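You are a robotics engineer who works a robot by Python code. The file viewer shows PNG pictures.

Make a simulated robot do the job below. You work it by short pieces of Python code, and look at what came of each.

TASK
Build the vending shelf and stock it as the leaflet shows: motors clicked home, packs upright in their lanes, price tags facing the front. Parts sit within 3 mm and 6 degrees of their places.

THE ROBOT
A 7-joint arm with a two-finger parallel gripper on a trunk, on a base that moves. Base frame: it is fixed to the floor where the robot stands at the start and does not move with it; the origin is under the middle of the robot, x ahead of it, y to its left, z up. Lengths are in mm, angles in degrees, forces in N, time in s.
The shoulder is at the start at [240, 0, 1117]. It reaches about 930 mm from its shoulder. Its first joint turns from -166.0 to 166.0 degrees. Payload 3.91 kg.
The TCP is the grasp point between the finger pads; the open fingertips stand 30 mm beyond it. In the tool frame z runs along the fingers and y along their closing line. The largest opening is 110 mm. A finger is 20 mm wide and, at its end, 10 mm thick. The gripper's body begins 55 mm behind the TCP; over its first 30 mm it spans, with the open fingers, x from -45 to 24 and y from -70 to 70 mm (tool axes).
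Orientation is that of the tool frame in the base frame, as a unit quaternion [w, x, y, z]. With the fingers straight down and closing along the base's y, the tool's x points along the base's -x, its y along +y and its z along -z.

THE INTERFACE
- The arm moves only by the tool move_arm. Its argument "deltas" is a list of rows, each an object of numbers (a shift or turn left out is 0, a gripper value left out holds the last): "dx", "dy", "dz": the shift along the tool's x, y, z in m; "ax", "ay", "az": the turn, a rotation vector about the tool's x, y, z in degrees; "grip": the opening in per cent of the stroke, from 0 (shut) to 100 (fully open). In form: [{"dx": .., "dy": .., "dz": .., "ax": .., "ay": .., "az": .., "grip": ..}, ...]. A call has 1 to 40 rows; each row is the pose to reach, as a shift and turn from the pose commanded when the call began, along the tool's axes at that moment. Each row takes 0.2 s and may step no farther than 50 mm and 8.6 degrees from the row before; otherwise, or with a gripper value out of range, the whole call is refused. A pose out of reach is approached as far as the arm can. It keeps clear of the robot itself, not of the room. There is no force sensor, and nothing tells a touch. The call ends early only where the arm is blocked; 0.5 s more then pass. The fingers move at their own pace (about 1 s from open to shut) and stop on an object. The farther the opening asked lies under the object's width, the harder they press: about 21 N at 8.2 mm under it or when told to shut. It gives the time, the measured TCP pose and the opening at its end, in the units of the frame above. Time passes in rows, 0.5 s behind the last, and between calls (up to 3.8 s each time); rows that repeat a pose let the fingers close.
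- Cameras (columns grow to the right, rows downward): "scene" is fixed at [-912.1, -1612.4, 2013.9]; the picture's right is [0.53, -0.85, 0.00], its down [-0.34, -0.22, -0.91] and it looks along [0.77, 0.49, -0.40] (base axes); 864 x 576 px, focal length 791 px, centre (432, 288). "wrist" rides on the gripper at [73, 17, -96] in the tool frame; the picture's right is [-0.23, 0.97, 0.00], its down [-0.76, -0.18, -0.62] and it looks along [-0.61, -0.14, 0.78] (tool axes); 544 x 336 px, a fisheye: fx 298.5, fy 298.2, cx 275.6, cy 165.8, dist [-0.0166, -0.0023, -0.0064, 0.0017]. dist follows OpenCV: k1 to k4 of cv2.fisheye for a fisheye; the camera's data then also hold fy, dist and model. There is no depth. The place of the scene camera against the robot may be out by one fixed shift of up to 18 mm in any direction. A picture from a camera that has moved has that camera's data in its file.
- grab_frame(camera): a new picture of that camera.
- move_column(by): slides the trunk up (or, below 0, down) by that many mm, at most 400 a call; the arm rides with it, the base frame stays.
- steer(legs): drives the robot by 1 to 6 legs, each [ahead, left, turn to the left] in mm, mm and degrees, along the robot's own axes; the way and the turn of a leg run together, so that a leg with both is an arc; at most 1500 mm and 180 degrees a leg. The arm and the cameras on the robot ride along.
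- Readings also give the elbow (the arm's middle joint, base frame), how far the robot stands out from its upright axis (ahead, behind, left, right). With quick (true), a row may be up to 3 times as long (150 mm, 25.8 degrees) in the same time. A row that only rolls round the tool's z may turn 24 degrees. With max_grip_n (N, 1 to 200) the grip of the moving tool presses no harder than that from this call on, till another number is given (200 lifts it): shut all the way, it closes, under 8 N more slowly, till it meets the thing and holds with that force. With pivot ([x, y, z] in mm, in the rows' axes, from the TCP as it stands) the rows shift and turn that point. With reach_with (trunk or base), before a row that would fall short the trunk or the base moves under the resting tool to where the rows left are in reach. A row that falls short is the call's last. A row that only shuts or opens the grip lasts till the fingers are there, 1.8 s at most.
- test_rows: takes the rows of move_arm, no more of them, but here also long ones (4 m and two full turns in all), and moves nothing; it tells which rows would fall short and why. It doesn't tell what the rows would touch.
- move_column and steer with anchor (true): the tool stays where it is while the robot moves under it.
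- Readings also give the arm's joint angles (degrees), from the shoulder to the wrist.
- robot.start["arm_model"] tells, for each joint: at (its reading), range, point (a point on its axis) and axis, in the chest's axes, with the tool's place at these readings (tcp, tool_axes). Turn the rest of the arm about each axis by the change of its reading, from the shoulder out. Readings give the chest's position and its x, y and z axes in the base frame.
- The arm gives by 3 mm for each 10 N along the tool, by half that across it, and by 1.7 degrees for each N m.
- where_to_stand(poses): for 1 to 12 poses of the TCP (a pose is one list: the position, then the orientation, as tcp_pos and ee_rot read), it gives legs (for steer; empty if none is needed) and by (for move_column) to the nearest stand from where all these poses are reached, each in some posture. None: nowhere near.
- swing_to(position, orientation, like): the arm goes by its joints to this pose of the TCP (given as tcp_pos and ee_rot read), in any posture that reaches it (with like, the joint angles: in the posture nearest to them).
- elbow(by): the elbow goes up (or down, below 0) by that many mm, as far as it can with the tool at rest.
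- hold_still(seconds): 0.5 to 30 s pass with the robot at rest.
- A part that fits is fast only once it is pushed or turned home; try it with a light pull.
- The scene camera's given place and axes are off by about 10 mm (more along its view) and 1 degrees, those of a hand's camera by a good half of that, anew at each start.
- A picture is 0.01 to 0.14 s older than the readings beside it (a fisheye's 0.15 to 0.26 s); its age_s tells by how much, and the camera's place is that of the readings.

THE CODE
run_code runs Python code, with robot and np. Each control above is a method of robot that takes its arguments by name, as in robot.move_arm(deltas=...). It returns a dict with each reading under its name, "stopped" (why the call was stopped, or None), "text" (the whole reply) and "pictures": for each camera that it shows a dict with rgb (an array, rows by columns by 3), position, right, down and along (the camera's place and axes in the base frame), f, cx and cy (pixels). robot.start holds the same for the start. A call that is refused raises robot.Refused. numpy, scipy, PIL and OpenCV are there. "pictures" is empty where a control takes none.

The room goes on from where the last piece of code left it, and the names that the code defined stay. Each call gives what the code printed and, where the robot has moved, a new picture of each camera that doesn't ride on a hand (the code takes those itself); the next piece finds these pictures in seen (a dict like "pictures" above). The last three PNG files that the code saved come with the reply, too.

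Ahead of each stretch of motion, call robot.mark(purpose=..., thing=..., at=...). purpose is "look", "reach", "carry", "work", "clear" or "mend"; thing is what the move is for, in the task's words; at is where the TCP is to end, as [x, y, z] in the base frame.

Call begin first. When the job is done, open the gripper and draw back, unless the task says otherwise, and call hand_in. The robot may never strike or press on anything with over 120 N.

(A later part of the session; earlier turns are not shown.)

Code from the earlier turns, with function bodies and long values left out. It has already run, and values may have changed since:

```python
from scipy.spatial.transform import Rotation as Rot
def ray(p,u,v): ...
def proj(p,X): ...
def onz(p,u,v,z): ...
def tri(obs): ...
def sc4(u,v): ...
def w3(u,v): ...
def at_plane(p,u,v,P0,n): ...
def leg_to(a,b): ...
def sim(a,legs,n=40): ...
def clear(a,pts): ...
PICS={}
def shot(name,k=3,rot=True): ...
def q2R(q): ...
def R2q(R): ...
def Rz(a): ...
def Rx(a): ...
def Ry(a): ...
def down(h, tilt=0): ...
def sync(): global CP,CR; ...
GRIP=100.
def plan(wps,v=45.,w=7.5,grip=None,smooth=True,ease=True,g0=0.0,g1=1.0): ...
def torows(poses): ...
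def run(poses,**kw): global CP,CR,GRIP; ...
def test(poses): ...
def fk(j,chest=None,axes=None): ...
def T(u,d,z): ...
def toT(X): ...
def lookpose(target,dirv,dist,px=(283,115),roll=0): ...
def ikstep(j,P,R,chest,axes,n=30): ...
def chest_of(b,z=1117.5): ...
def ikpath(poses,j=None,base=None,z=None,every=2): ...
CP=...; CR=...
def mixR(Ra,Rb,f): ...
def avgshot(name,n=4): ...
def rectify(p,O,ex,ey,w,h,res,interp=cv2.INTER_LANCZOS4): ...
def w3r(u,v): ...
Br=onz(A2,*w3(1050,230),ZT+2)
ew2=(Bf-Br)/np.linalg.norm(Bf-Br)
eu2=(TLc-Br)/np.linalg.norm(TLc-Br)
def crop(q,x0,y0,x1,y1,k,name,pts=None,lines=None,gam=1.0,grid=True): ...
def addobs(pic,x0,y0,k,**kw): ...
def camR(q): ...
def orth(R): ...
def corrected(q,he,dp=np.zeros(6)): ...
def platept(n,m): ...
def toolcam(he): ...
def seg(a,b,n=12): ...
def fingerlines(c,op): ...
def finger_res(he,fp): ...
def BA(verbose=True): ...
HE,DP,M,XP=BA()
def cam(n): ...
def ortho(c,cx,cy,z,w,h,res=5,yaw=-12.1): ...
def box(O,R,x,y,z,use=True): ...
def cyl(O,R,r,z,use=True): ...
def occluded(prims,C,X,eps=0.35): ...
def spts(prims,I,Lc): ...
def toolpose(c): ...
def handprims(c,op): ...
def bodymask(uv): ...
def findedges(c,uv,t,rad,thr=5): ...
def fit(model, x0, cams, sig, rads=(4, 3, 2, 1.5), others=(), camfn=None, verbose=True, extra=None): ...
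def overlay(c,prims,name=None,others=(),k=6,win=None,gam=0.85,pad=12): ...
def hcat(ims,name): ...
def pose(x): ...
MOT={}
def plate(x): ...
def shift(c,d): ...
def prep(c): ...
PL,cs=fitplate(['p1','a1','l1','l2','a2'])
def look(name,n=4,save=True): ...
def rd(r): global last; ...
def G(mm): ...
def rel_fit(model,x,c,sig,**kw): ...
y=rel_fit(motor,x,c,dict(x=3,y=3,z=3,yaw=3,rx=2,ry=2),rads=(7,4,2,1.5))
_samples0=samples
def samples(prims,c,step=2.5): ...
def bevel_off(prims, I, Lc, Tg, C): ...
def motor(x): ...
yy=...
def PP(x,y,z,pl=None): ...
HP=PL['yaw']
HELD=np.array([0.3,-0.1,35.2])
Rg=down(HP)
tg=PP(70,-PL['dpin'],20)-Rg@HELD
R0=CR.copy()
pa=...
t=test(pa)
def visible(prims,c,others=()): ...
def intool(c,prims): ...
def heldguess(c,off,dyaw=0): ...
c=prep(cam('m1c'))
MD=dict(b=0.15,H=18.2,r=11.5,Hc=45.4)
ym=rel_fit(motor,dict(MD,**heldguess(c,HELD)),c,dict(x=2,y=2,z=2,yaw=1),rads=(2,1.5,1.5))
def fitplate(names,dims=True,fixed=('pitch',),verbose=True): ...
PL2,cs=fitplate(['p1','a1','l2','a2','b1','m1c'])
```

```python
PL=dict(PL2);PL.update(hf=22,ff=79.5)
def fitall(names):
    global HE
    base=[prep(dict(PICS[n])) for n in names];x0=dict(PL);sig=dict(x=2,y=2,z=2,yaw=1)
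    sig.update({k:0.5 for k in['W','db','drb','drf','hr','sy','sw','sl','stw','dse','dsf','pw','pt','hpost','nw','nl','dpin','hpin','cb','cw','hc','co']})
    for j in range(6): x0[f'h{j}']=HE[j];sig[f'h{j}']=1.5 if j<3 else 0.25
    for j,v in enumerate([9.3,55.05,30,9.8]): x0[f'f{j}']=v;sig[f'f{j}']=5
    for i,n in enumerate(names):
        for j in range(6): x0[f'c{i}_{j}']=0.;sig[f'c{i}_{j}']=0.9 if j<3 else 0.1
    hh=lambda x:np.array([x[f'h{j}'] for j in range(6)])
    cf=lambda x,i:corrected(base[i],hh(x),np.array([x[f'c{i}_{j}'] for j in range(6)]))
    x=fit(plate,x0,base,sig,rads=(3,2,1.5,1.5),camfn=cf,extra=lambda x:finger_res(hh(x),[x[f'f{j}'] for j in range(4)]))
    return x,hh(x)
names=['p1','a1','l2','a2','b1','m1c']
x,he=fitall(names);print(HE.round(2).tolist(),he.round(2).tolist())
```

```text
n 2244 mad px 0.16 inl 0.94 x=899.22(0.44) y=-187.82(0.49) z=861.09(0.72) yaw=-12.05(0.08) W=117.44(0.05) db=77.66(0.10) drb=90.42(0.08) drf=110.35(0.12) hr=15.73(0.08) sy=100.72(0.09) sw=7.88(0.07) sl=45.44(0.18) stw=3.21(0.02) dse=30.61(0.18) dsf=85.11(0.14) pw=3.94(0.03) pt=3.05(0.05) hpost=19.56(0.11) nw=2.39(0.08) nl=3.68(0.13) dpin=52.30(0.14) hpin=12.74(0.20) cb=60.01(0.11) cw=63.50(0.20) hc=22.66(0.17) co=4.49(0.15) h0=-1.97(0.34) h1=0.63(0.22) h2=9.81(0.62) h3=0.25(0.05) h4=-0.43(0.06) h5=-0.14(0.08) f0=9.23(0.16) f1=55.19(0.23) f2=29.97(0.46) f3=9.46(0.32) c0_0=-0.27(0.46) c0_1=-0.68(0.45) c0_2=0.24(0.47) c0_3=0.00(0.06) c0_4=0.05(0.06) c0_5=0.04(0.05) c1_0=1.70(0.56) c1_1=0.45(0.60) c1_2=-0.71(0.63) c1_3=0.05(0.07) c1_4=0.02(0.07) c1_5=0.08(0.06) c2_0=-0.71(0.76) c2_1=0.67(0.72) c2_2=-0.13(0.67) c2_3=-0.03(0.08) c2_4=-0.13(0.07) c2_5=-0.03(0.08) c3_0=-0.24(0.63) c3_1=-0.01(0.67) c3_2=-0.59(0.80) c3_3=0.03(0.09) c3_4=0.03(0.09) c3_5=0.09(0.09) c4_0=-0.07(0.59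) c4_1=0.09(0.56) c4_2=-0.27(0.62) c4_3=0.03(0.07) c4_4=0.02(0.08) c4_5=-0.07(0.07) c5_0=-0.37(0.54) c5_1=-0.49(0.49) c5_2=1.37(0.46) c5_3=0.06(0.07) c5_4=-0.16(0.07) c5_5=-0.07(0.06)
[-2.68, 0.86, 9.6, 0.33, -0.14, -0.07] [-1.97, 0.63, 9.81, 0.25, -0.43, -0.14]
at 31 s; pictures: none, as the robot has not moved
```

```python
HE=he.copy();PL={k:x[k] for k in PL};DP={n:np.array([x[f'c{i}_{j}'] for j in range(6)]) for i,n in enumerate(names)};HP=PL['yaw']
PLACED=[]
def locate(name,rads=(5,3,2,1.5),model=None,others=None,verbose=True):
    base=prep(dict(PICS[name]));x0={f'c{j}':0. for j in range(6)};sig={f'c{j}':(1.5 if j<3 else 0.12) for j in range(6)}
    cf=lambda x,i:corrected(base,HE,np.array([x[f'c{j}'] for j in range(6)]))
    pr=plate(PL) if model is None else model
    x=fit(lambda x:pr,x0,[base],sig,rads=rads,camfn=cf,others=sum(PLACED,[]) if others is None else others,verbose=verbose)
    DP[name]=np.array([x[f'c{j}'] for j in range(6)]);c=cf(x,0);P,R=toolpose(c)
    print(' tool-cmd',(P-base['CP']).round(2).tolist(),np.degrees(Rot.from_matrix(R@base['CR'].T).as_rotvec()).round(2).tolist())
    return c
def inplate(y):
    O,R=pose(PL);o,r=pose(y);e=Rot.from_matrix(R.T@r).as_euler('ZYX',degrees=True);return R.T@(o-O),e
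def fitheld(name,model,dims,off,dyaw=0,sig=None,rads=(4,2,1.5,1.5)):
    q=dict(PICS[name]);q['held']=None;c=prep(corrected(q,HE,DP.get(name,np.zeros(6))))
    y=rel_fit(model,dict(dims,**heldguess(c,off,dyaw)),c,sig or dict(x=2,y=2,z=2,yaw=1),rads=rads)
    PICS[name]['held']=intool(c,model(y));p,e=inplate(y);print(' in plate',p.round(2).tolist(),e.round(2).tolist());return y
def correct(y,target,yaw=0.,level=False):
    # commanded pose that brings part y to target (plate frame)
    o,r=pose(y);dy=(HP+yaw-y['yaw']+180)%360-180;dR=Rz(dy)
    if level: dR=Rz(HP+yaw)@r.T
    return PP(*target)+dR@(CP-o),dR@CR
c=locate('m1c');ym=fitheld('m1c',motor,MD,HELD)
ym=fitheld('m1c',motor,MD,HELD,sig=dict(x=2,y=2,z=2,yaw=1,b=.15,H=1,r=.5,Hc=1,rx=1,ry=1))
```

```text
n 582 mad px 0.12 inl 0.98 c0=-0.39(0.12) c1=-0.49(0.15) c2=1.37(0.09) c3=0.05(0.04) c4=-0.16(0.04) c5=-0.07(0.03)
 tool-cmd [-0.23, -0.88, 0.69] [-0.02, -0.19, -0.32]
n 216 mad px 0.24 inl 0.88 x=955.79(0.05) y=-253.74(0.03) z=881.90(0.09) yaw=-12.92(0.12)
 in tool frame [0.6, -0.14, 34.68]
 in plate [69.08, -52.65, 20.81] [-0.87, -0.19, 0.03]
n 217 mad px 0.13 inl 0.95 x=956.64(0.20) y=-254.07(0.11) z=880.75(0.35) yaw=-12.74(0.18) b=0.02(0.05) H=18.43(0.23) r=11.48(0.05) Hc=46.76(0.31) rx=-0.14(0.10) ry=-1.47(0.24)
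 in tool frame [-0.3, -0.28, 35.83]
 in plate [69.99, -52.8, 19.67] [-0.69, -1.47, -0.14]
at 31 s; pictures: none, as the robot has not moved
```

```python
MD=dict(b=0.08,H=18.1,r=11.52,Hc=45.55)
ym=fitheld('m1c',motor,MD,HELD)
P,R=correct(ym,(70,-52.4,5))
print(P-CP)
robot.mark(purpose='work',thing='first motor',at=(P-[0,0,5]).round().tolist())
r=run([(P+[0,0,11],R,None),(P+[0,0,7],R,None),(P+[0,0,3],R,None),(P,R,None)])
look('m1d');PICS['m1d']['held']=PICS['m1c']['held'];c=locate('m1d');ym=fitheld('m1d',motor,MD,HELD)
```

```text
n 216 mad px 0.26 inl 0.88 x=956.00(0.05) y=-253.83(0.03) z=881.53(0.09) yaw=-12.87(0.12)
 in tool frame [0.37, -0.19, 35.05]
 in plate [69.31, -52.7, 20.44] [-0.82, -0.19, 0.03]
[  0.7   0.2 -15.4]
t 32.7 stop None tcp [957.7, -252.8, 900.3] op 29.8 j [-59.5, 87.5, 91.1, 130.3, 92.7, 90.7, 28.5] elb [1292.5, -112.8, 1100.5] base [1016.1, 352.2, -92.2] chz 1118.2
rows 4 err [ 0.5 -0.1 -0.2] [-0.1, 0.13, 0.1]
m1d noise 2.0 camtool-cmd [-1.37, 1.34, -0.12] [-0.06, -0.01, -0.05]
n 495 mad px 0.13 inl 0.98 c0=0.63(0.11) c1=-1.88(0.13) c2=1.05(0.10) c3=-0.24(0.04) c4=-0.20(0.05) c5=0.01(0.03)
 tool-cmd [-0.44, -0.89, 1.28] [-0.3, -0.21, -0.04]
n 212 mad px 0.22 inl 0.9 x=956.47(0.06) y=-253.86(0.03) z=866.77(0.09) yaw=-11.64(0.14)
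 in tool frame [0.43, -0.19, 34.96]
 in plate [69.77, -52.63, 5.68] [0.41, -0.26, -0.26]
at 33 s; pictures: scene, w.png
```

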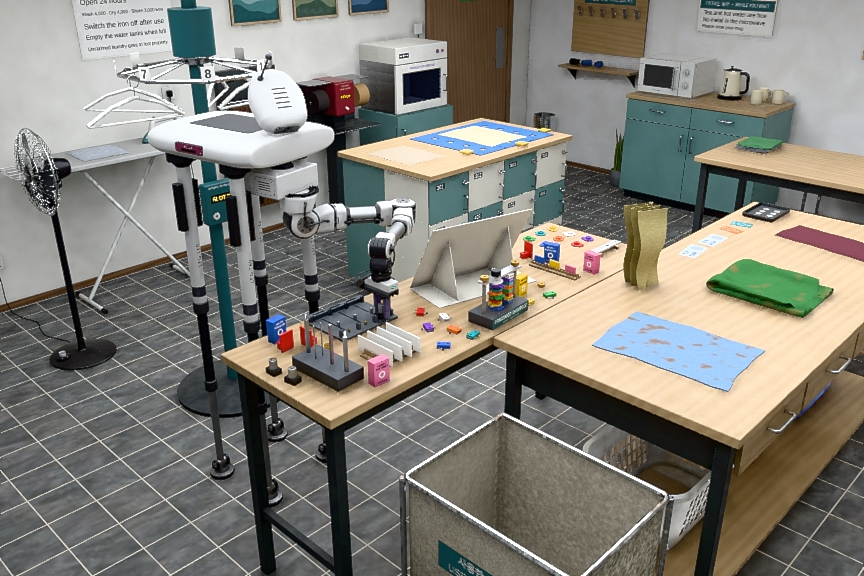

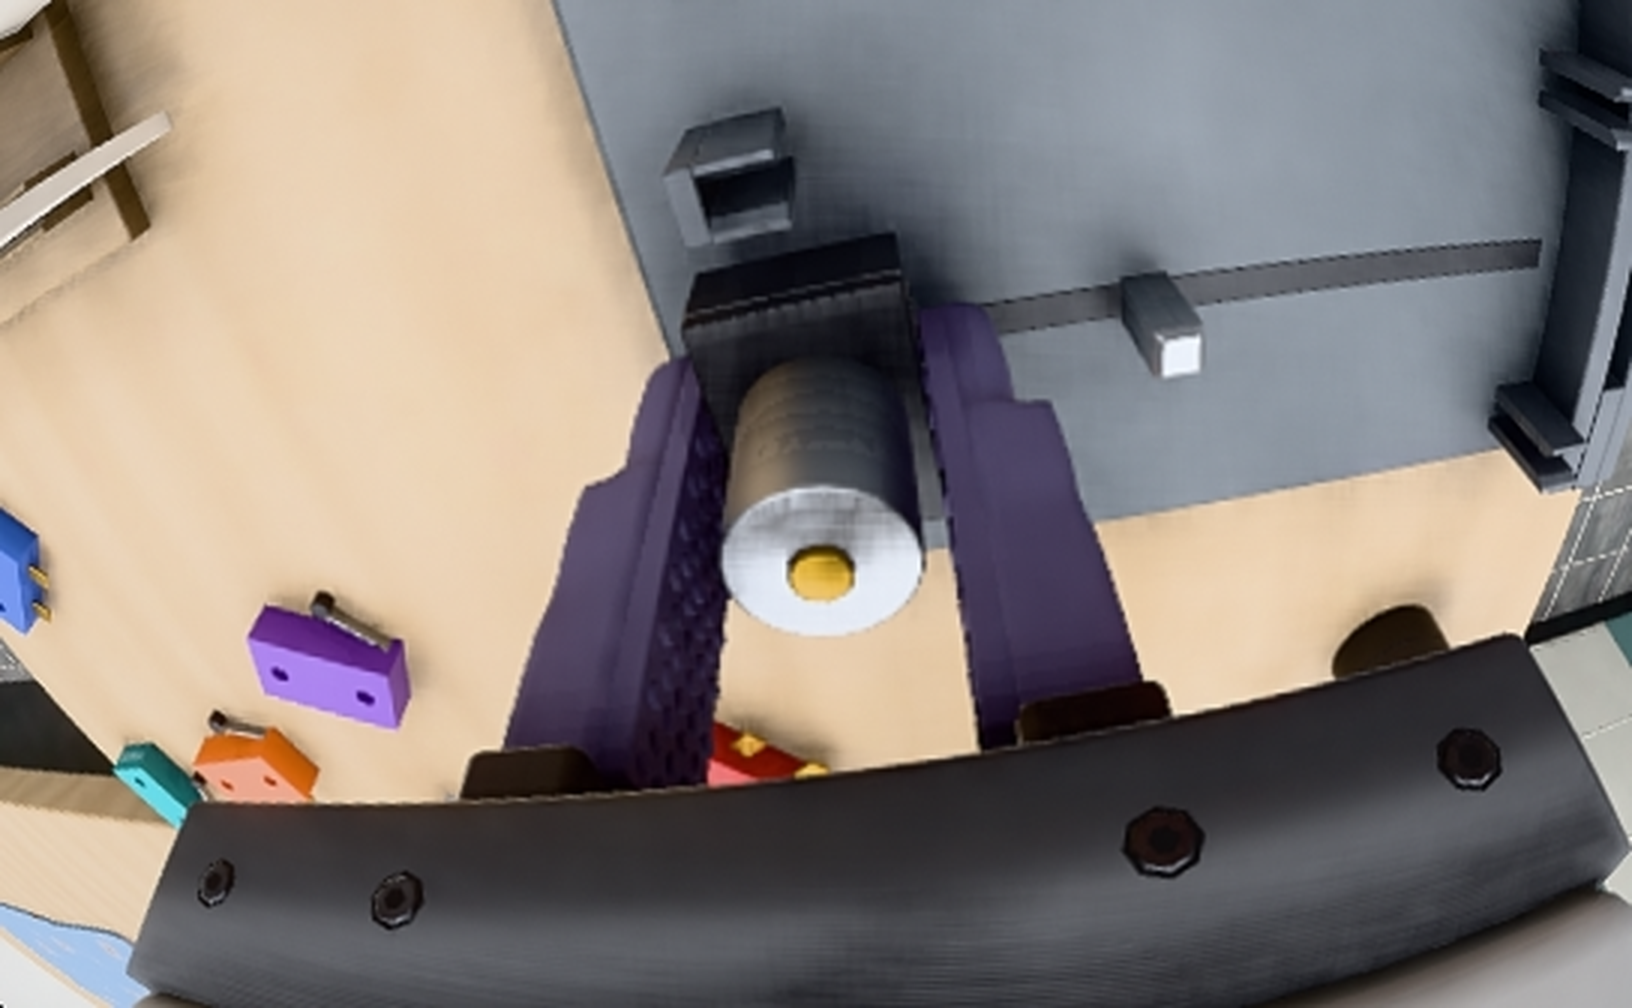

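```python
P=CP.copy();R=CR.copy()
r=run([(P-[0,0,d],R,None) for d in(4,7,10,12)])
look('m1e',save=False);PICS['m1e']['held']=PICS['m1c']['held'];c=locate('m1e');ym=fitheld('m1e',motor,MD,HELD)
overlay(c,motor(ym)+plate(PL),'c1',k=5,win=(180,0,544,230))
```

```text
t 33.8 stop None tcp [958.2, -252.0, 896.4] op 29.8 j [-59.4, 87.2, 91.9, 130.1, 93.3, 90.4, 28.6] elb [1291.2, -111.9, 1099.2] base [1016.1, 352.2, -92.2] chz 1117.9
rows 4 err [1.  0.7 7.9] [-0.1, 0.13, 0.1]
m1e noise 5.7 camtool-cmd [-1.48, -0.54, 6.93] [-0.09, 0.05, -0.07]
n 480 mad px 0.13 inl 0.98 c0=0.76(0.10) c1=0.27(0.13) c2=0.76(0.10) c3=-0.24(0.04) c4=-0.24(0.05) c5=0.02(0.04)
 tool-cmd [-0.35, -0.61, 8.08] [-0.33, -0.19, -0.05]
n 210 mad px 0.22 inl 0.88 x=956.53(0.05) y=-253.55(0.03) z=861.70(0.09) yaw=-11.61(0.13)
 in tool frame [0.45, -0.15, 34.83]
 in plate [69.77, -52.32, 0.61] [0.44, -0.25, -0.29]
at 34 s; pictures: scene, c1.png
```

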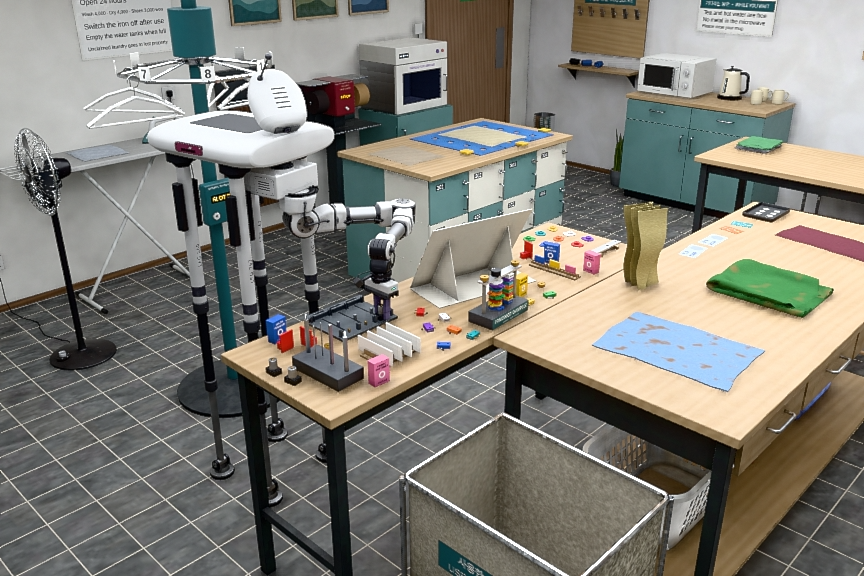

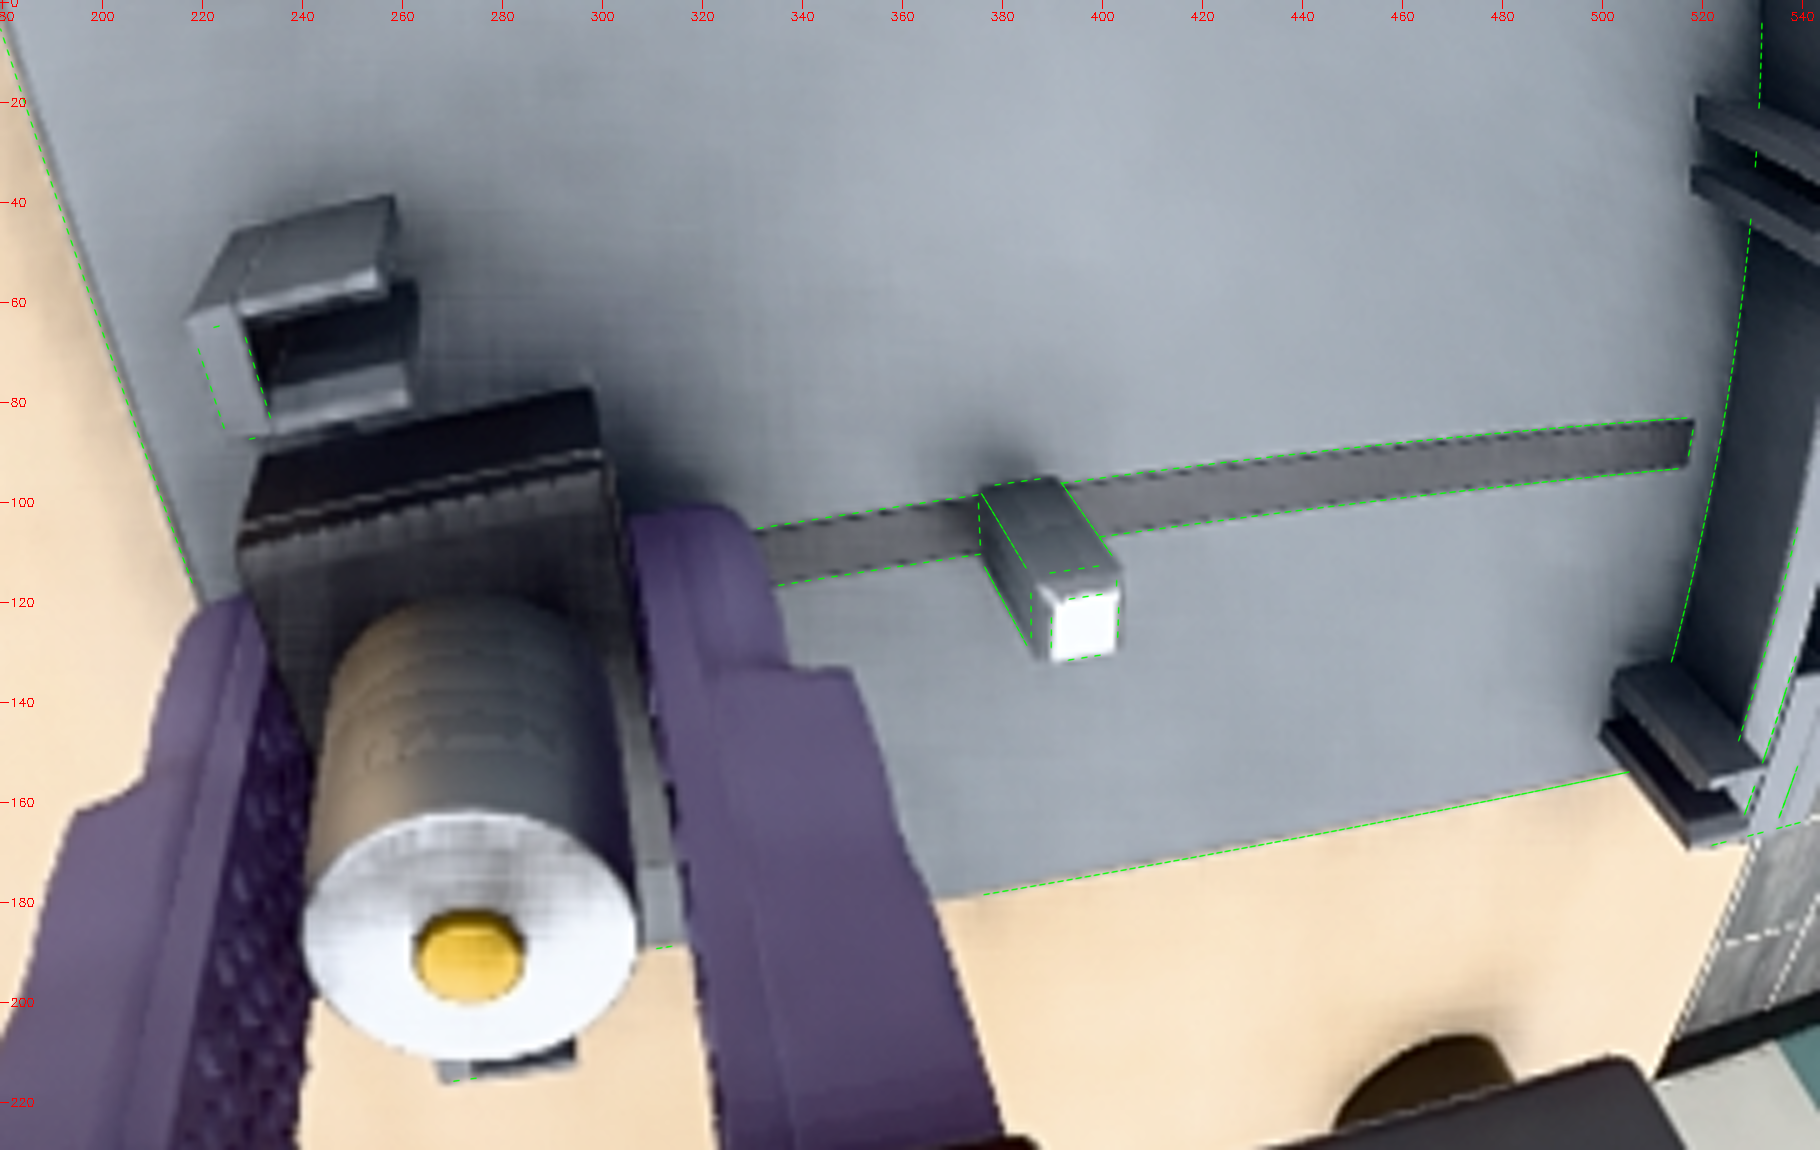

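```python
P=CP.copy();R=CR.copy()
r=run([(P+[0,0,d],R,None) for d in(5,9.2)])
look('m1f',save=False);PICS['m1f']['held']=PICS['m1c']['held'];c=locate('m1f');ym=fitheld('m1f',motor,MD,HELD)
```

```text
t 34.5 stop None tcp [958.0, -252.1, 896.3] op 29.8 j [-59.4, 87.4, 91.7, 130.2, 93.1, 90.4, 28.5] elb [1291.2, -111.9, 1099.2] base [1016.0, 352.3, -92.2] chz 1117.7
rows 2 err [ 0.8  0.6 -1.4] [0.01, 0.11, 0.1]
m1f noise 7.8 camtool-cmd [-1.6, -0.66, -2.34] [-0.02, -0.01, -0.11]
n 480 mad px 0.13 inl 0.98 c0=0.87(0.10) c1=0.43(0.13) c2=0.78(0.10) c3=-0.31(0.04) c4=-0.20(0.05) c5=0.06(0.04)
 tool-cmd [-0.38, -0.62, -1.17] [-0.33, -0.22, -0.04]
n 205 mad px 0.22 inl 0.89 x=956.55(0.06) y=-253.58(0.03) z=861.67(0.09) yaw=-11.62(0.13)
 in tool frame [0.42, -0.17, 34.81]
 in plate [69.79, -52.34, 0.58] [0.43, -0.28, -0.28]
at 34 s; pictures: scene
```

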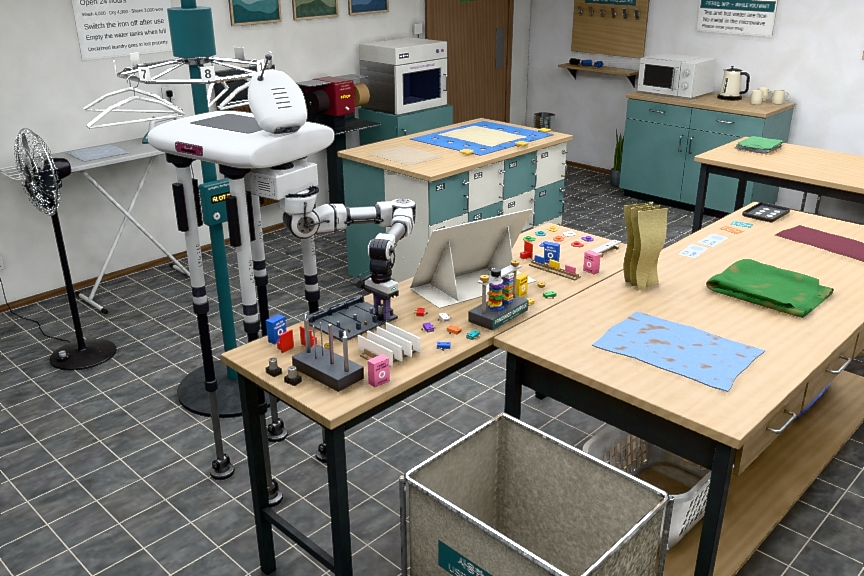

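```python
def gridbox(x,y,z,st=8):
    g=[np.linspace(a,b,max(2,int(abs(b-a)/st)+1)) for a,b in(x,y,z)];X=np.stack(np.meshgrid(*g,indexing='ij'),-1).reshape(-1,3)
    m=np.zeros(len(X),bool)
    for k,(a,b) in enumerate((x,y,z)): m|=np.isclose(X[:,k],a)|np.isclose(X[:,k],b)
    return X[m]
BODY=np.vstack([gridbox((-45,24),(-70,70),(-85,-55)),gridbox((-45,45),(-72,72),(-145,-85),10),gridbox((-55,55),(-55,55),(-260,-145),14),gridbox((50,108),(-10,45),(-130,-68),10)])
def fingerpts(op):
    return np.vstack([gridbox((-10,10),(sg*op/2,sg*(op/2+10)),(8,30),4) for sg in(-1,1)]+[gridbox((-10,10),(sg*op/2,sg*(op/2+15)),(-55,8),5) for sg in(-1,1)])
def dist(pr,X):
    k,c,h,R,_=pr;q=(X-c)@R
    if k=='b': e=np.abs(q)-h
    else: e=np.c_[np.hypot(q[:,0],q[:,1])-h[0],np.abs(q[:,2])-h[2]]
    return (np.linalg.norm(np.maximum(e,0),axis=1)+np.minimum(e.max(1),0)).min()
OBST={}
def bx(cx,cy,yaw,w,d,z0,z1): return box(np.array([cx,cy,0.]),Rz(yaw),(-w/2,w/2),(-d/2,d/2),(z0,z1))
OBST['timer']=[bx(597,-314,-10,100,192,849,888)]+[cyl(np.array([x,y,0.]),np.eye(3),7,(849,1016)) for x,y in[(613,-234),(587,-392),(595,-342),(588,-280),(616,-285)]]
OBST['leaflet']=[('b',Br+ew2*210+eu2*149,np.array([210,149,3.]),np.c_[ew2,eu2,np.cross(ew2,eu2)],False)]
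OBST['blueA']=[bx(680,-51.5,-4,53,31,849,923)]
OBST['pushA']=[bx(647,-112,0,50,40,849,910)];OBST['pushB']=[bx(710,-135,0,45,55,849,910)]
OBST['rack']=[bx(795,-395,-11,150,150,849,911)]
OBST['pinkA']=[bx(596,-468,-11,54,32,849,923)]
def check(poses,held=None,skip=(),show=4):
    best={};prev=(CP,CR,GRIP);g=GRIP
    H=np.vstack([cc+gridbox((-h[0],h[0]),(-h[1],h[1]),(-h[2],h[2]),5)@R.T for k,cc,h,R,_ in held]) if held else None
    for i,(P,R,gg) in enumerate(poses):
        g2=g if gg is None else gg
        for f in(0.33,0.67,1):
            p=prev[0]+(P-prev[0])*f;r=mixR(prev[1],R,f);op=max((g+(g2-g)*f)*1.1,last['opening'] if held else 0)
            parts={'body':BODY,'fing':fingerpts(op)}
            if held: parts['held']=H
            for pn,X in parts.items():
                W=p+X@r.T
                for n,prs in OBST.items():
                    if n in skip: continue
                    d=min(dist(q,W) if np.linalg.norm(q[1]-p)<np.linalg.norm(q[2])+330 else 999 for q in prs)
                    if d<best.get((n,pn),(999,))[0]: best[(n,pn)]=(round(float(d),1),i)
        prev=(P,R);g=g2
    o=sorted(best.items(),key=lambda kv:kv[1][0]);print('clear',o[:show]);return o[0][1][0] if o else 999
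def at(x,y,z,yaw=0,**kw):
    O=PP(x,y,z);return dict(kw,x=O[0],y=O[1],z=O[2],yaw=HP+yaw)
PLACED.append(motor(at(70,-52.3,0,**MD)));OBST['motL']=PLACED[-1]
m=MOT['m2'];Rg=down(m['yaw']-180);tg=np.array([m['x'],m['y'],930.]);P=CP.copy();R0=CR.copy()
rel=[(P-[0,0,2],R0,G(48))]
sv=CP.copy();CP=P-[0,0,2];GRIP=G(48)
pa=plan([(P+[0,0,45],None),(P+[-50,22,80],mixR(R0,Rg,0.12)),((620,-150,975),mixR(R0,Rg,0.85)),(tg+[8,8,25],Rg),(tg,Rg)])
CP=sv;GRIP=0
check(pa);t=test(rel+pa)
```

```text
clear [(('motL', 'fing'), (-10.0, 0)), (('timer', 'body'), (7.4, 14)), (('pushA', 'fing'), (35.4, 12)), (('pushB', 'fing'), (36.1, 10))]
every row is in reach
at 34 s; pictures: scene
```

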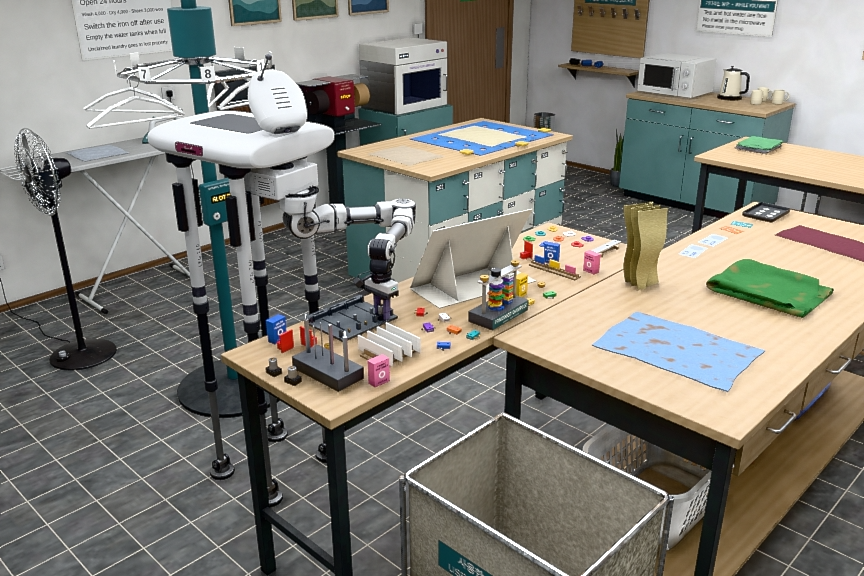

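```python
robot.mark(purpose='clear',thing='first motor',at=CP.round().tolist())
r=run([(CP.copy(),CR.copy(),G(48))])
P=CP.copy()
pa=plan([(P+[0,0,45],None),(P+[-50,22,82],mixR(R0,Rg,0.12)),((620,-135,985),mixR(R0,Rg,0.85)),(tg+[4,10,35],Rg),(tg,Rg)])
if check(pa)>6:
    robot.mark(purpose='reach',thing='second motor',at=(tg-[0,0,46]).round().tolist())
    r=run(pa);c=look('m2a')
    y=rel_fit(motor,dict(MD,x=m['x'],y=m['y'],z=849,yaw=m['yaw']),c,dict(x=3,y=3,z=3,yaw=3),rads=(6,3,2,1.5))
```

```text
t 35.2 stop None tcp [957.1, -253.1, 896.0] op 47.9 j [-59.3, 87.5, 91.6, 130.0, 93.0, 90.4, 28.6] elb [1289.3, -111.6, 1100.1] base [1016.0, 352.2, -92.2] chz 1118.1
rows 1 err [-0.1 -0.4 -1.7] [0.01, 0.11, -0.01]
clear [(('motL', 'fing'), (8.0, 0)), (('timer', 'body'), (15.7, 14)), (('timer', 'fing'), (22.6, 15)), (('pushA', 'fing'), (42.8, 12))]
t 39.4 stop None tcp [519.0, -181.2, 930.0] op 47.9 j [13.2, 91.1, 89.1, 87.6, 89.0, 91.0, 88.3] elb [875.9, -229.6, 1127.9] base [1016.1, 352.2, -92.2] chz 1119.9
rows 16 err [-0.1  0.   0. ] [-0.02, -0.16, 0.25]
m2a noise 6.1 camtool-cmd [1.8, 0.25, -0.46] [-0.13, -0.0, 0.06]
n 216 mad px 0.17 inl 0.98 x=520.28(0.04) y=-182.57(0.08) z=847.95(0.16) yaw=79.02(0.11)
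 in tool frame [-1.51, -0.31, 81.59]
at 39 s; pictures: scene, w.png
```

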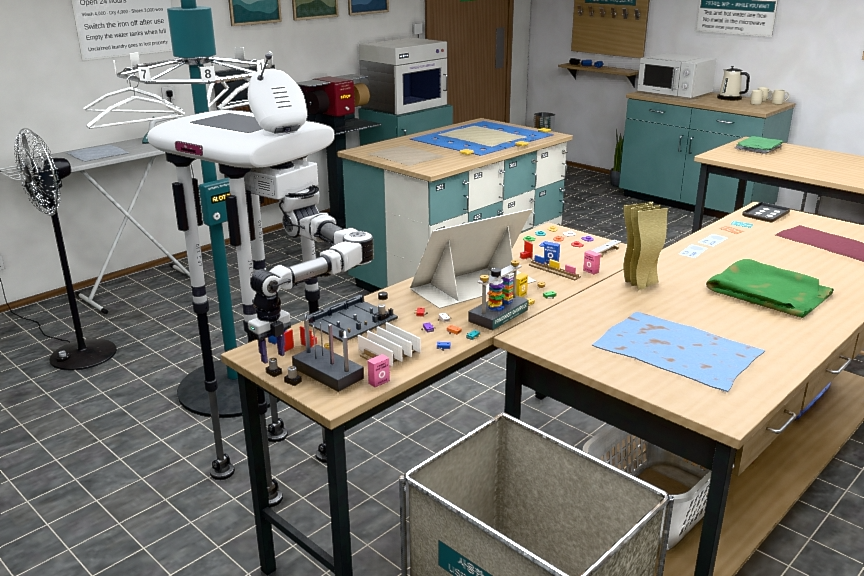

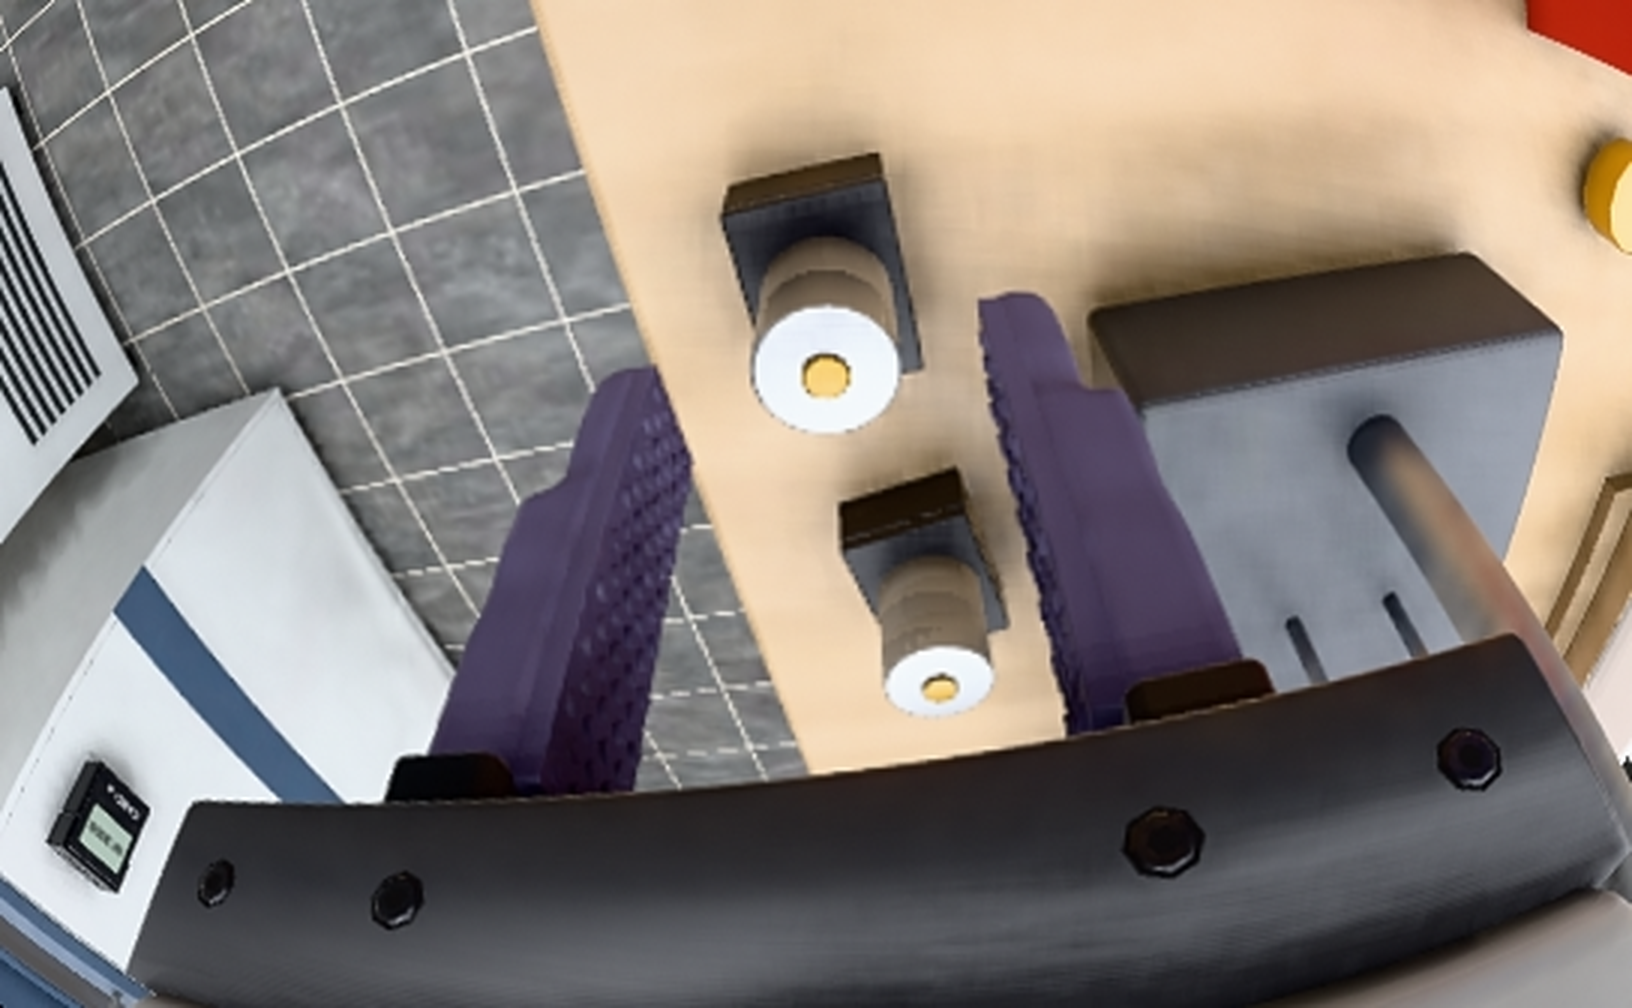

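```python
def grasp_pose(c,y,off,dyaw=0.):
    # commanded pose at which part y lies at 'off' in the tool frame, tool heading = part yaw + dyaw
    P,R=toolpose(c);o,_=pose(y);h=np.degrees(np.arctan2(-R[1,0],-R[0,0]));d=(y['yaw']+dyaw-h+180)%360-180
    Rn=Rz(d)@R;Pn=o-Rn@np.array(off,float)
    hc=np.degrees(np.arctan2(-CR[1,0],-CR[0,0]))
    return CP+(Pn-P),down(hc+d)
tg,Rg=grasp_pose(c,y,(0.2,0,35),180)
pa=plan([(tg,Rg)],v=25);check(pa)
r=run(pa+[(tg,Rg,0)]);look('m2b',save=False);ym=fitheld('m2b',motor,MD,HELD)
Rg=down(HP+0.4);tg=PP(0,-52.4,19)-Rg@np.array([0.4,-0.2,35.])+[0.4,0.8,-0.7];R0=CR.copy();P=CP.copy()
pa=plan([(P+[0,0,50],None),(P+[12,25,92],mixR(R0,Rg,0.05)),((620,-135,985),mixR(R0,Rg,0.25)),(tg+[-60,25,55],mixR(R0,Rg,0.9)),(tg+[0,0,14],Rg),(tg,Rg)])
if check(pa,PICS['m2b']['held'])>6 and abs(r['opening']-29.8)<1:
    robot.mark(purpose='carry',thing='second motor',at=(tg-[0,0,19]).round().tolist())
    r=run(pa);look('m2c');PICS['m2c']['held']=PICS['m2b']['held'];c=locate('m2c');ym=fitheld('m2c',motor,MD,HELD)
```

```text
clear [(('timer', 'fing'), (14.3, 2)), (('timer', 'body'), (23.5, 0)), (('pushA', 'body'), (57.1, 2)), (('blueA', 'body'), (77.5, 2))]
t 41.3 stop None tcp [517.5, -184.4, 884.3] op 29.8 j [13.4, 87.9, 92.4, 86.9, 92.0, 87.6, 88.7] elb [877.7, -223.8, 1104.9] base [1016.1, 352.2, -92.2] chz 1119.9
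rows 4 err [-0.9 -1.5  0.9] [-0.02, -0.16, 0.01]
m2b noise 2.4 camtool-cmd [2.11, -1.6, -0.22] [-0.02, -0.04, -0.09]
n 132 mad px 0.21 inl 0.85 x=519.77(0.08) y=-185.36(0.13) z=847.04(0.18) yaw=-102.32(0.20)
 in tool frame [-0.95, -0.62, 36.15]
 in plate [-371.6, -76.81, -14.05] [-90.27, -0.01, 0.04]
clear [(('timer', 'body'), (20.2, 2)), (('timer', 'fing'), (22.3, 0)), (('motL', 'held'), (28.4, 15)), (('pushB', 'held'), (33.4, 10))]
t 45.1 stop None tcp [889.2, -240.5, 914.4] op 29.8 j [-48.5, 89.1, 90.2, 129.7, 90.8, 90.4, 18.5] elb [1245.4, -163.9, 1117.5] base [1016.1, 352.2, -92.2] chz 1123.2
rows 16 err [ 0.1 -2.3  0. ] [0.02, 0.23, -0.06]
m2c noise 2.3 camtool-cmd [-0.32, -1.8, 0.88] [0.08, -0.02, -0.13]
n 755 mad px 0.15 inl 0.97 c0=1.44(0.08) c1=-1.34(0.12) c2=0.34(0.08) c3=-0.27(0.04) c4=0.31(0.03) c5=0.44(0.02)
 tool-cmd [0.88, -3.03, 1.0] [-0.18, 0.3, 0.31]
n 222 mad px 0.27 inl 0.89 x=887.60(0.05) y=-240.92(0.03) z=879.96(0.09) yaw=-11.22(0.12)
 in tool frame [2.24, -0.06, 35.44]
 in plate [-0.28, -54.35, 18.87] [0.83, 0.26, -0.24]
at 45 s; pictures: scene, w.png
```

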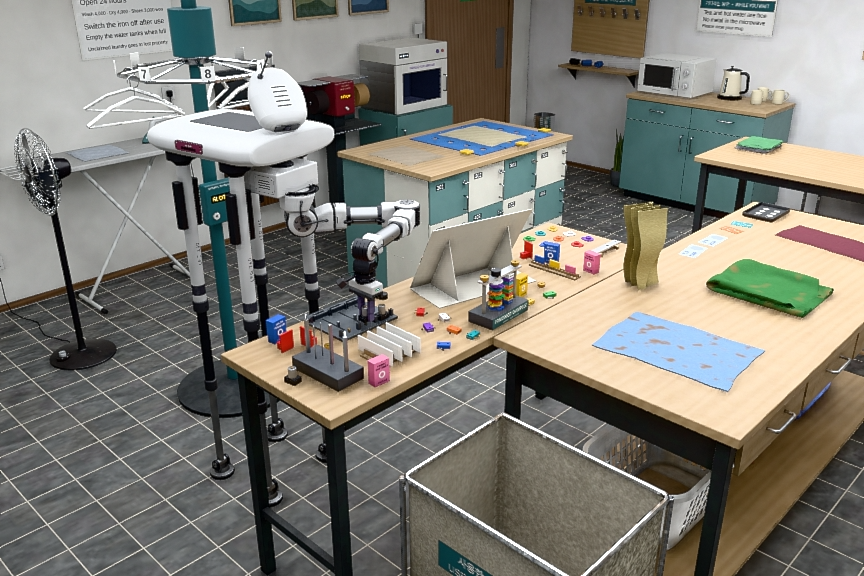

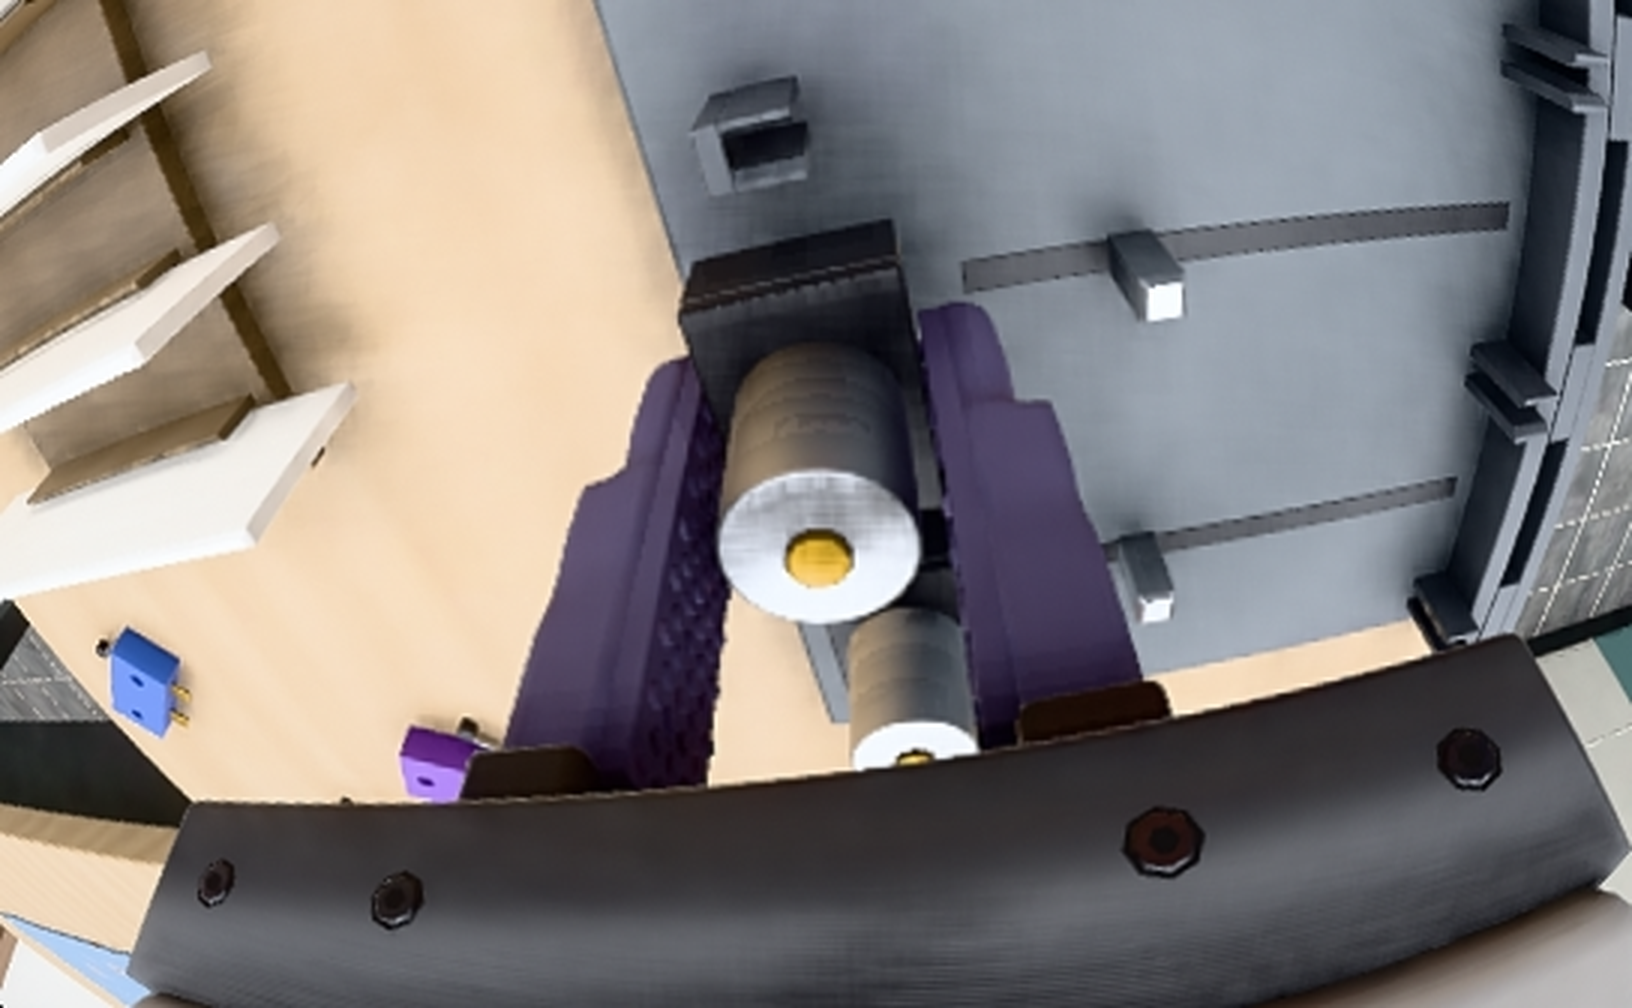

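```python
ym=fitheld('m2c',motor,MD,(2.2,0,35.4))
P,R=correct(ym,(-0.1,-52.4,6))
robot.mark(purpose='work',thing='second motor',at=(P-[0,0,6]).round().tolist())
r=run([(P+[0,0,11],R,None),(P+[0,0,8],R,None),(P+[0,0,4],R,None),(P,R,None)])
look('m2d',save=False);PICS['m2d']['held']=PICS['m2c']['held'];c=locate('m2d');ym=fitheld('m2d',motor,MD,(2.2,0,35.4))
```

```text
n 222 mad px 0.27 inl 0.89 x=887.60(0.05) y=-240.92(0.03) z=879.96(0.09) yaw=-11.22(0.12)
 in tool frame [2.24, -0.06, 35.44]
 in plate [-0.28, -54.35, 18.87] [0.83, 0.26, -0.24]
t 46.2 stop None tcp [891.6, -237.8, 901.9] op 29.8 j [-48.6, 88.3, 92.0, 130.0, 92.5, 89.5, 19.0] elb [1242.0, -160.8, 1111.6] base [1016.0, 352.2, -92.2] chz 1123.2
rows 4 err [ 1.9 -1.5  0.4] [0.13, 0.1, 0.08]
m2d noise 1.5 camtool-cmd [-0.11, -1.85, 1.69] [0.04, 0.06, -0.1]
n 694 mad px 0.15 inl 0.97 c0=1.04(0.07) c1=-1.24(0.10) c2=0.66(0.08) c3=0.01(0.03) c4=0.26(0.03) c5=0.29(0.02)
 tool-cmd [0.71, -2.74, 2.05] [0.05, 0.32, 0.19]
n 220 mad px 0.24 inl 0.87 x=888.02(0.05) y=-238.59(0.04) z=868.14(0.10) yaw=-12.15(0.12)
 in tool frame [2.26, -0.07, 35.45]
 in plate [-0.35, -51.99, 7.05] [-0.1, 0.32, -0.02]
at 46 s; pictures: scene
```

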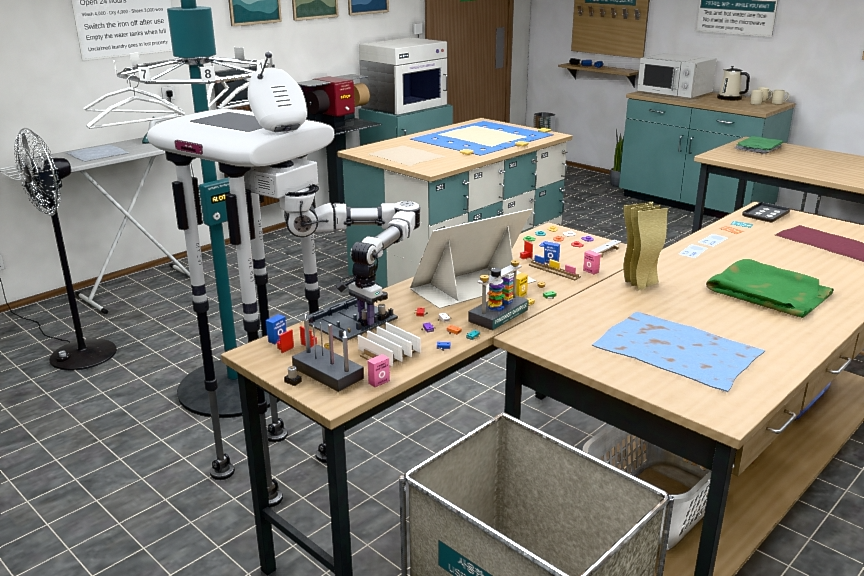

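```python
P=CP.copy();R=CR.copy()
r=run([(P-[0,0,d],R,None) for d in(4,8,11,12.7,12.7,12.7,7,3.3)])
look('m2f',save=False);PICS['m2f']['held']=PICS['m2c']['held'];c=locate('m2f');ym=fitheld('m2f',motor,MD,(2.2,0,35.4))
```

```text
t 48.0 stop None tcp [891.3, -237.3, 896.1] op 29.8 j [-48.6, 88.1, 92.8, 130.1, 93.3, 89.1, 18.9] elb [1243.6, -163.3, 1109.6] base [1016.0, 352.2, -92.2] chz 1122.7
rows 8 err [ 1.6 -1.  -2.1] [0.0, 0.0, 0.08]
m2f noise 4.9 camtool-cmd [-0.23, -1.61, -1.14] [0.02, 0.0, 0.04]
n 640 mad px 0.13 inl 0.99 c0=1.63(0.06) c1=-1.22(0.09) c2=0.01(0.08) c3=-0.12(0.03) c4=0.30(0.03) c5=0.19(0.02)
 tool-cmd [1.05, -2.8, -1.4] [-0.1, 0.3, 0.23]
n 209 mad px 0.28 inl 0.87 x=888.33(0.05) y=-238.78(0.04) z=861.58(0.09) yaw=-12.35(0.13)
 in tool frame [2.3, -0.1, 35.25]
 in plate [-0.01, -52.11, 0.49] [-0.3, 0.27, -0.16]
at 48 s; pictures: scene
```

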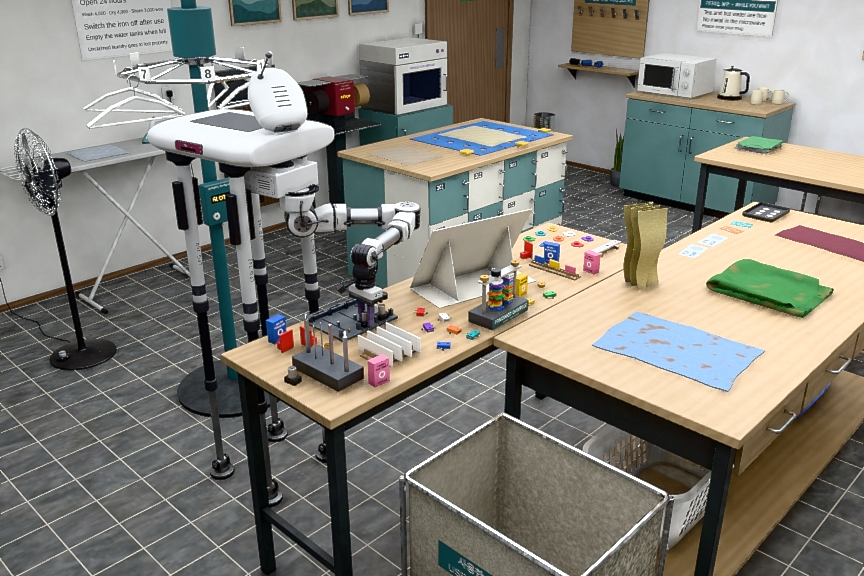

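```python
PLACED.append(motor(at(0,-52.3,0,**MD)));OBST['motM']=PLACED[-1]
c=cam('m2a');w=cam('w0')
def c6(x0,y0,X,Y,k=6): return x0+(X+.5)/k-.5,y0+(Y+.5)/k-.5
print(tri([(c,*w3(1295,620)),(w,*c6(220,50,914,552))]),tri([(c,*w3(1390,598)),(w,*c6(220,50,895,652))]))
for n,uv in dict(post=(1378,440),cFR=(1140,408),cFL=(1562,332)).items(): print(n,onz(c,*w3(*uv),885))
for n,uv in dict(sq=(658,608),rd=(375,615),cBR=(285,428),cBL=(308,788)).items(): print(n,onz(w,*c6(220,50,*uv),885))
for uv,b in [((1058,908),(914,552)),((1029,1007),(895,652)),((752,1060),(658,608)),((387,1075),(375,615))]:
    B_=onz(w,*c6(220,50,*b),885);print(at_plane(w,*c6(220,50,*uv),B_,[1,0,0]))
y3=rel_fit(motor,dict(MD,x=510.5,y=-261,z=848,yaw=88.6),prep(c),dict(x=3,y=3,z=1,yaw=3),rads=(4,3,2,1.5))
```

```text
(array([ 589.6, -280.4,  892.5]), [1.4486031241618755, 1.4486031241619575]) (array([ 615. , -285.6,  892.9]), [0.8832457327655543, 0.883245732765524])
post [ 616.2 -244.3  885. ]
cFR [ 567.3 -216.3  885. ]
cFL [ 667.4 -234.3  885. ]
sq [ 596.4 -336.6  885. ]
rd [ 584.9 -397.3  885. ]
cBR [ 535.  -405.1  885. ]
cBL [ 630.6 -423.2  885. ]
[ 593.4 -279.   993.5]
[ 620.5 -282.7  992.6]
[ 596.4 -337.3 1011.6]
[ 584.9 -397.  1011.9]
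n 161 mad px 0.18 inl 0.93 x=511.03(0.08) y=-262.36(0.24) z=848.12(0.24) yaw=88.01(0.21)
 in tool frame [-81.57, 6.15, 81.6]
at 48 s; pictures: none, as the robot has not moved
```

```python
OBST['timer']=[bx(600,-320,-10,102,193,849,889)]+[cyl(np.array([x,y,0.]),np.eye(3),rr,(849,hh)) for x,y,rr,hh in[(615,-240,7,1018),(585,-397,7,1018),(596,-337,6,1016),(590,-280,3,1002),(616,-285,3,1002)]]
robot.mark(purpose='clear',thing='second motor',at=CP.round().tolist())
r=run([(CP.copy(),CR.copy(),G(46))])
P=CP.copy();R0=CR.copy();Rg=down(88.3-90);tg=np.array([510.3,-261.5,932])
pa=plan([(P+[0,0,45],None),(P+[-50,22,82],mixR(R0,Rg,0.12)),((620,-160,985),mixR(R0,Rg,0.7)),((530,-215,978),Rg),(tg+[0,4,20],Rg),(tg,Rg)])
if check(pa)>6:
    robot.mark(purpose='reach',thing='third motor',at=(tg-[0,0,34]).round().tolist())
    r=run(pa);c=look('m3a')
    y=rel_fit(motor,y3,c,dict(x=3,y=3,z=3,yaw=3),rads=(7,4,2,1.5))
```

```text
t 48.5 stop None tcp [888.8, -236.0, 898.3] op 45.8 j [-48.4, 88.2, 92.6, 130.0, 93.1, 89.1, 18.7] elb [1244.7, -162.8, 1110.4] base [1016.0, 352.3, -92.2] chz 1123.3
rows 1 err [-0.9  0.3  0.1] [-0.11, 0.01, 0.08]
clear [(('motM', 'fing'), (5.1, 0)), (('timer', 'body'), (19.6, 9)), (('timer', 'fing'), (29.4, 8)), (('motL', 'fing'), (39.8, 0))]
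at 49 s; pictures: scene
```

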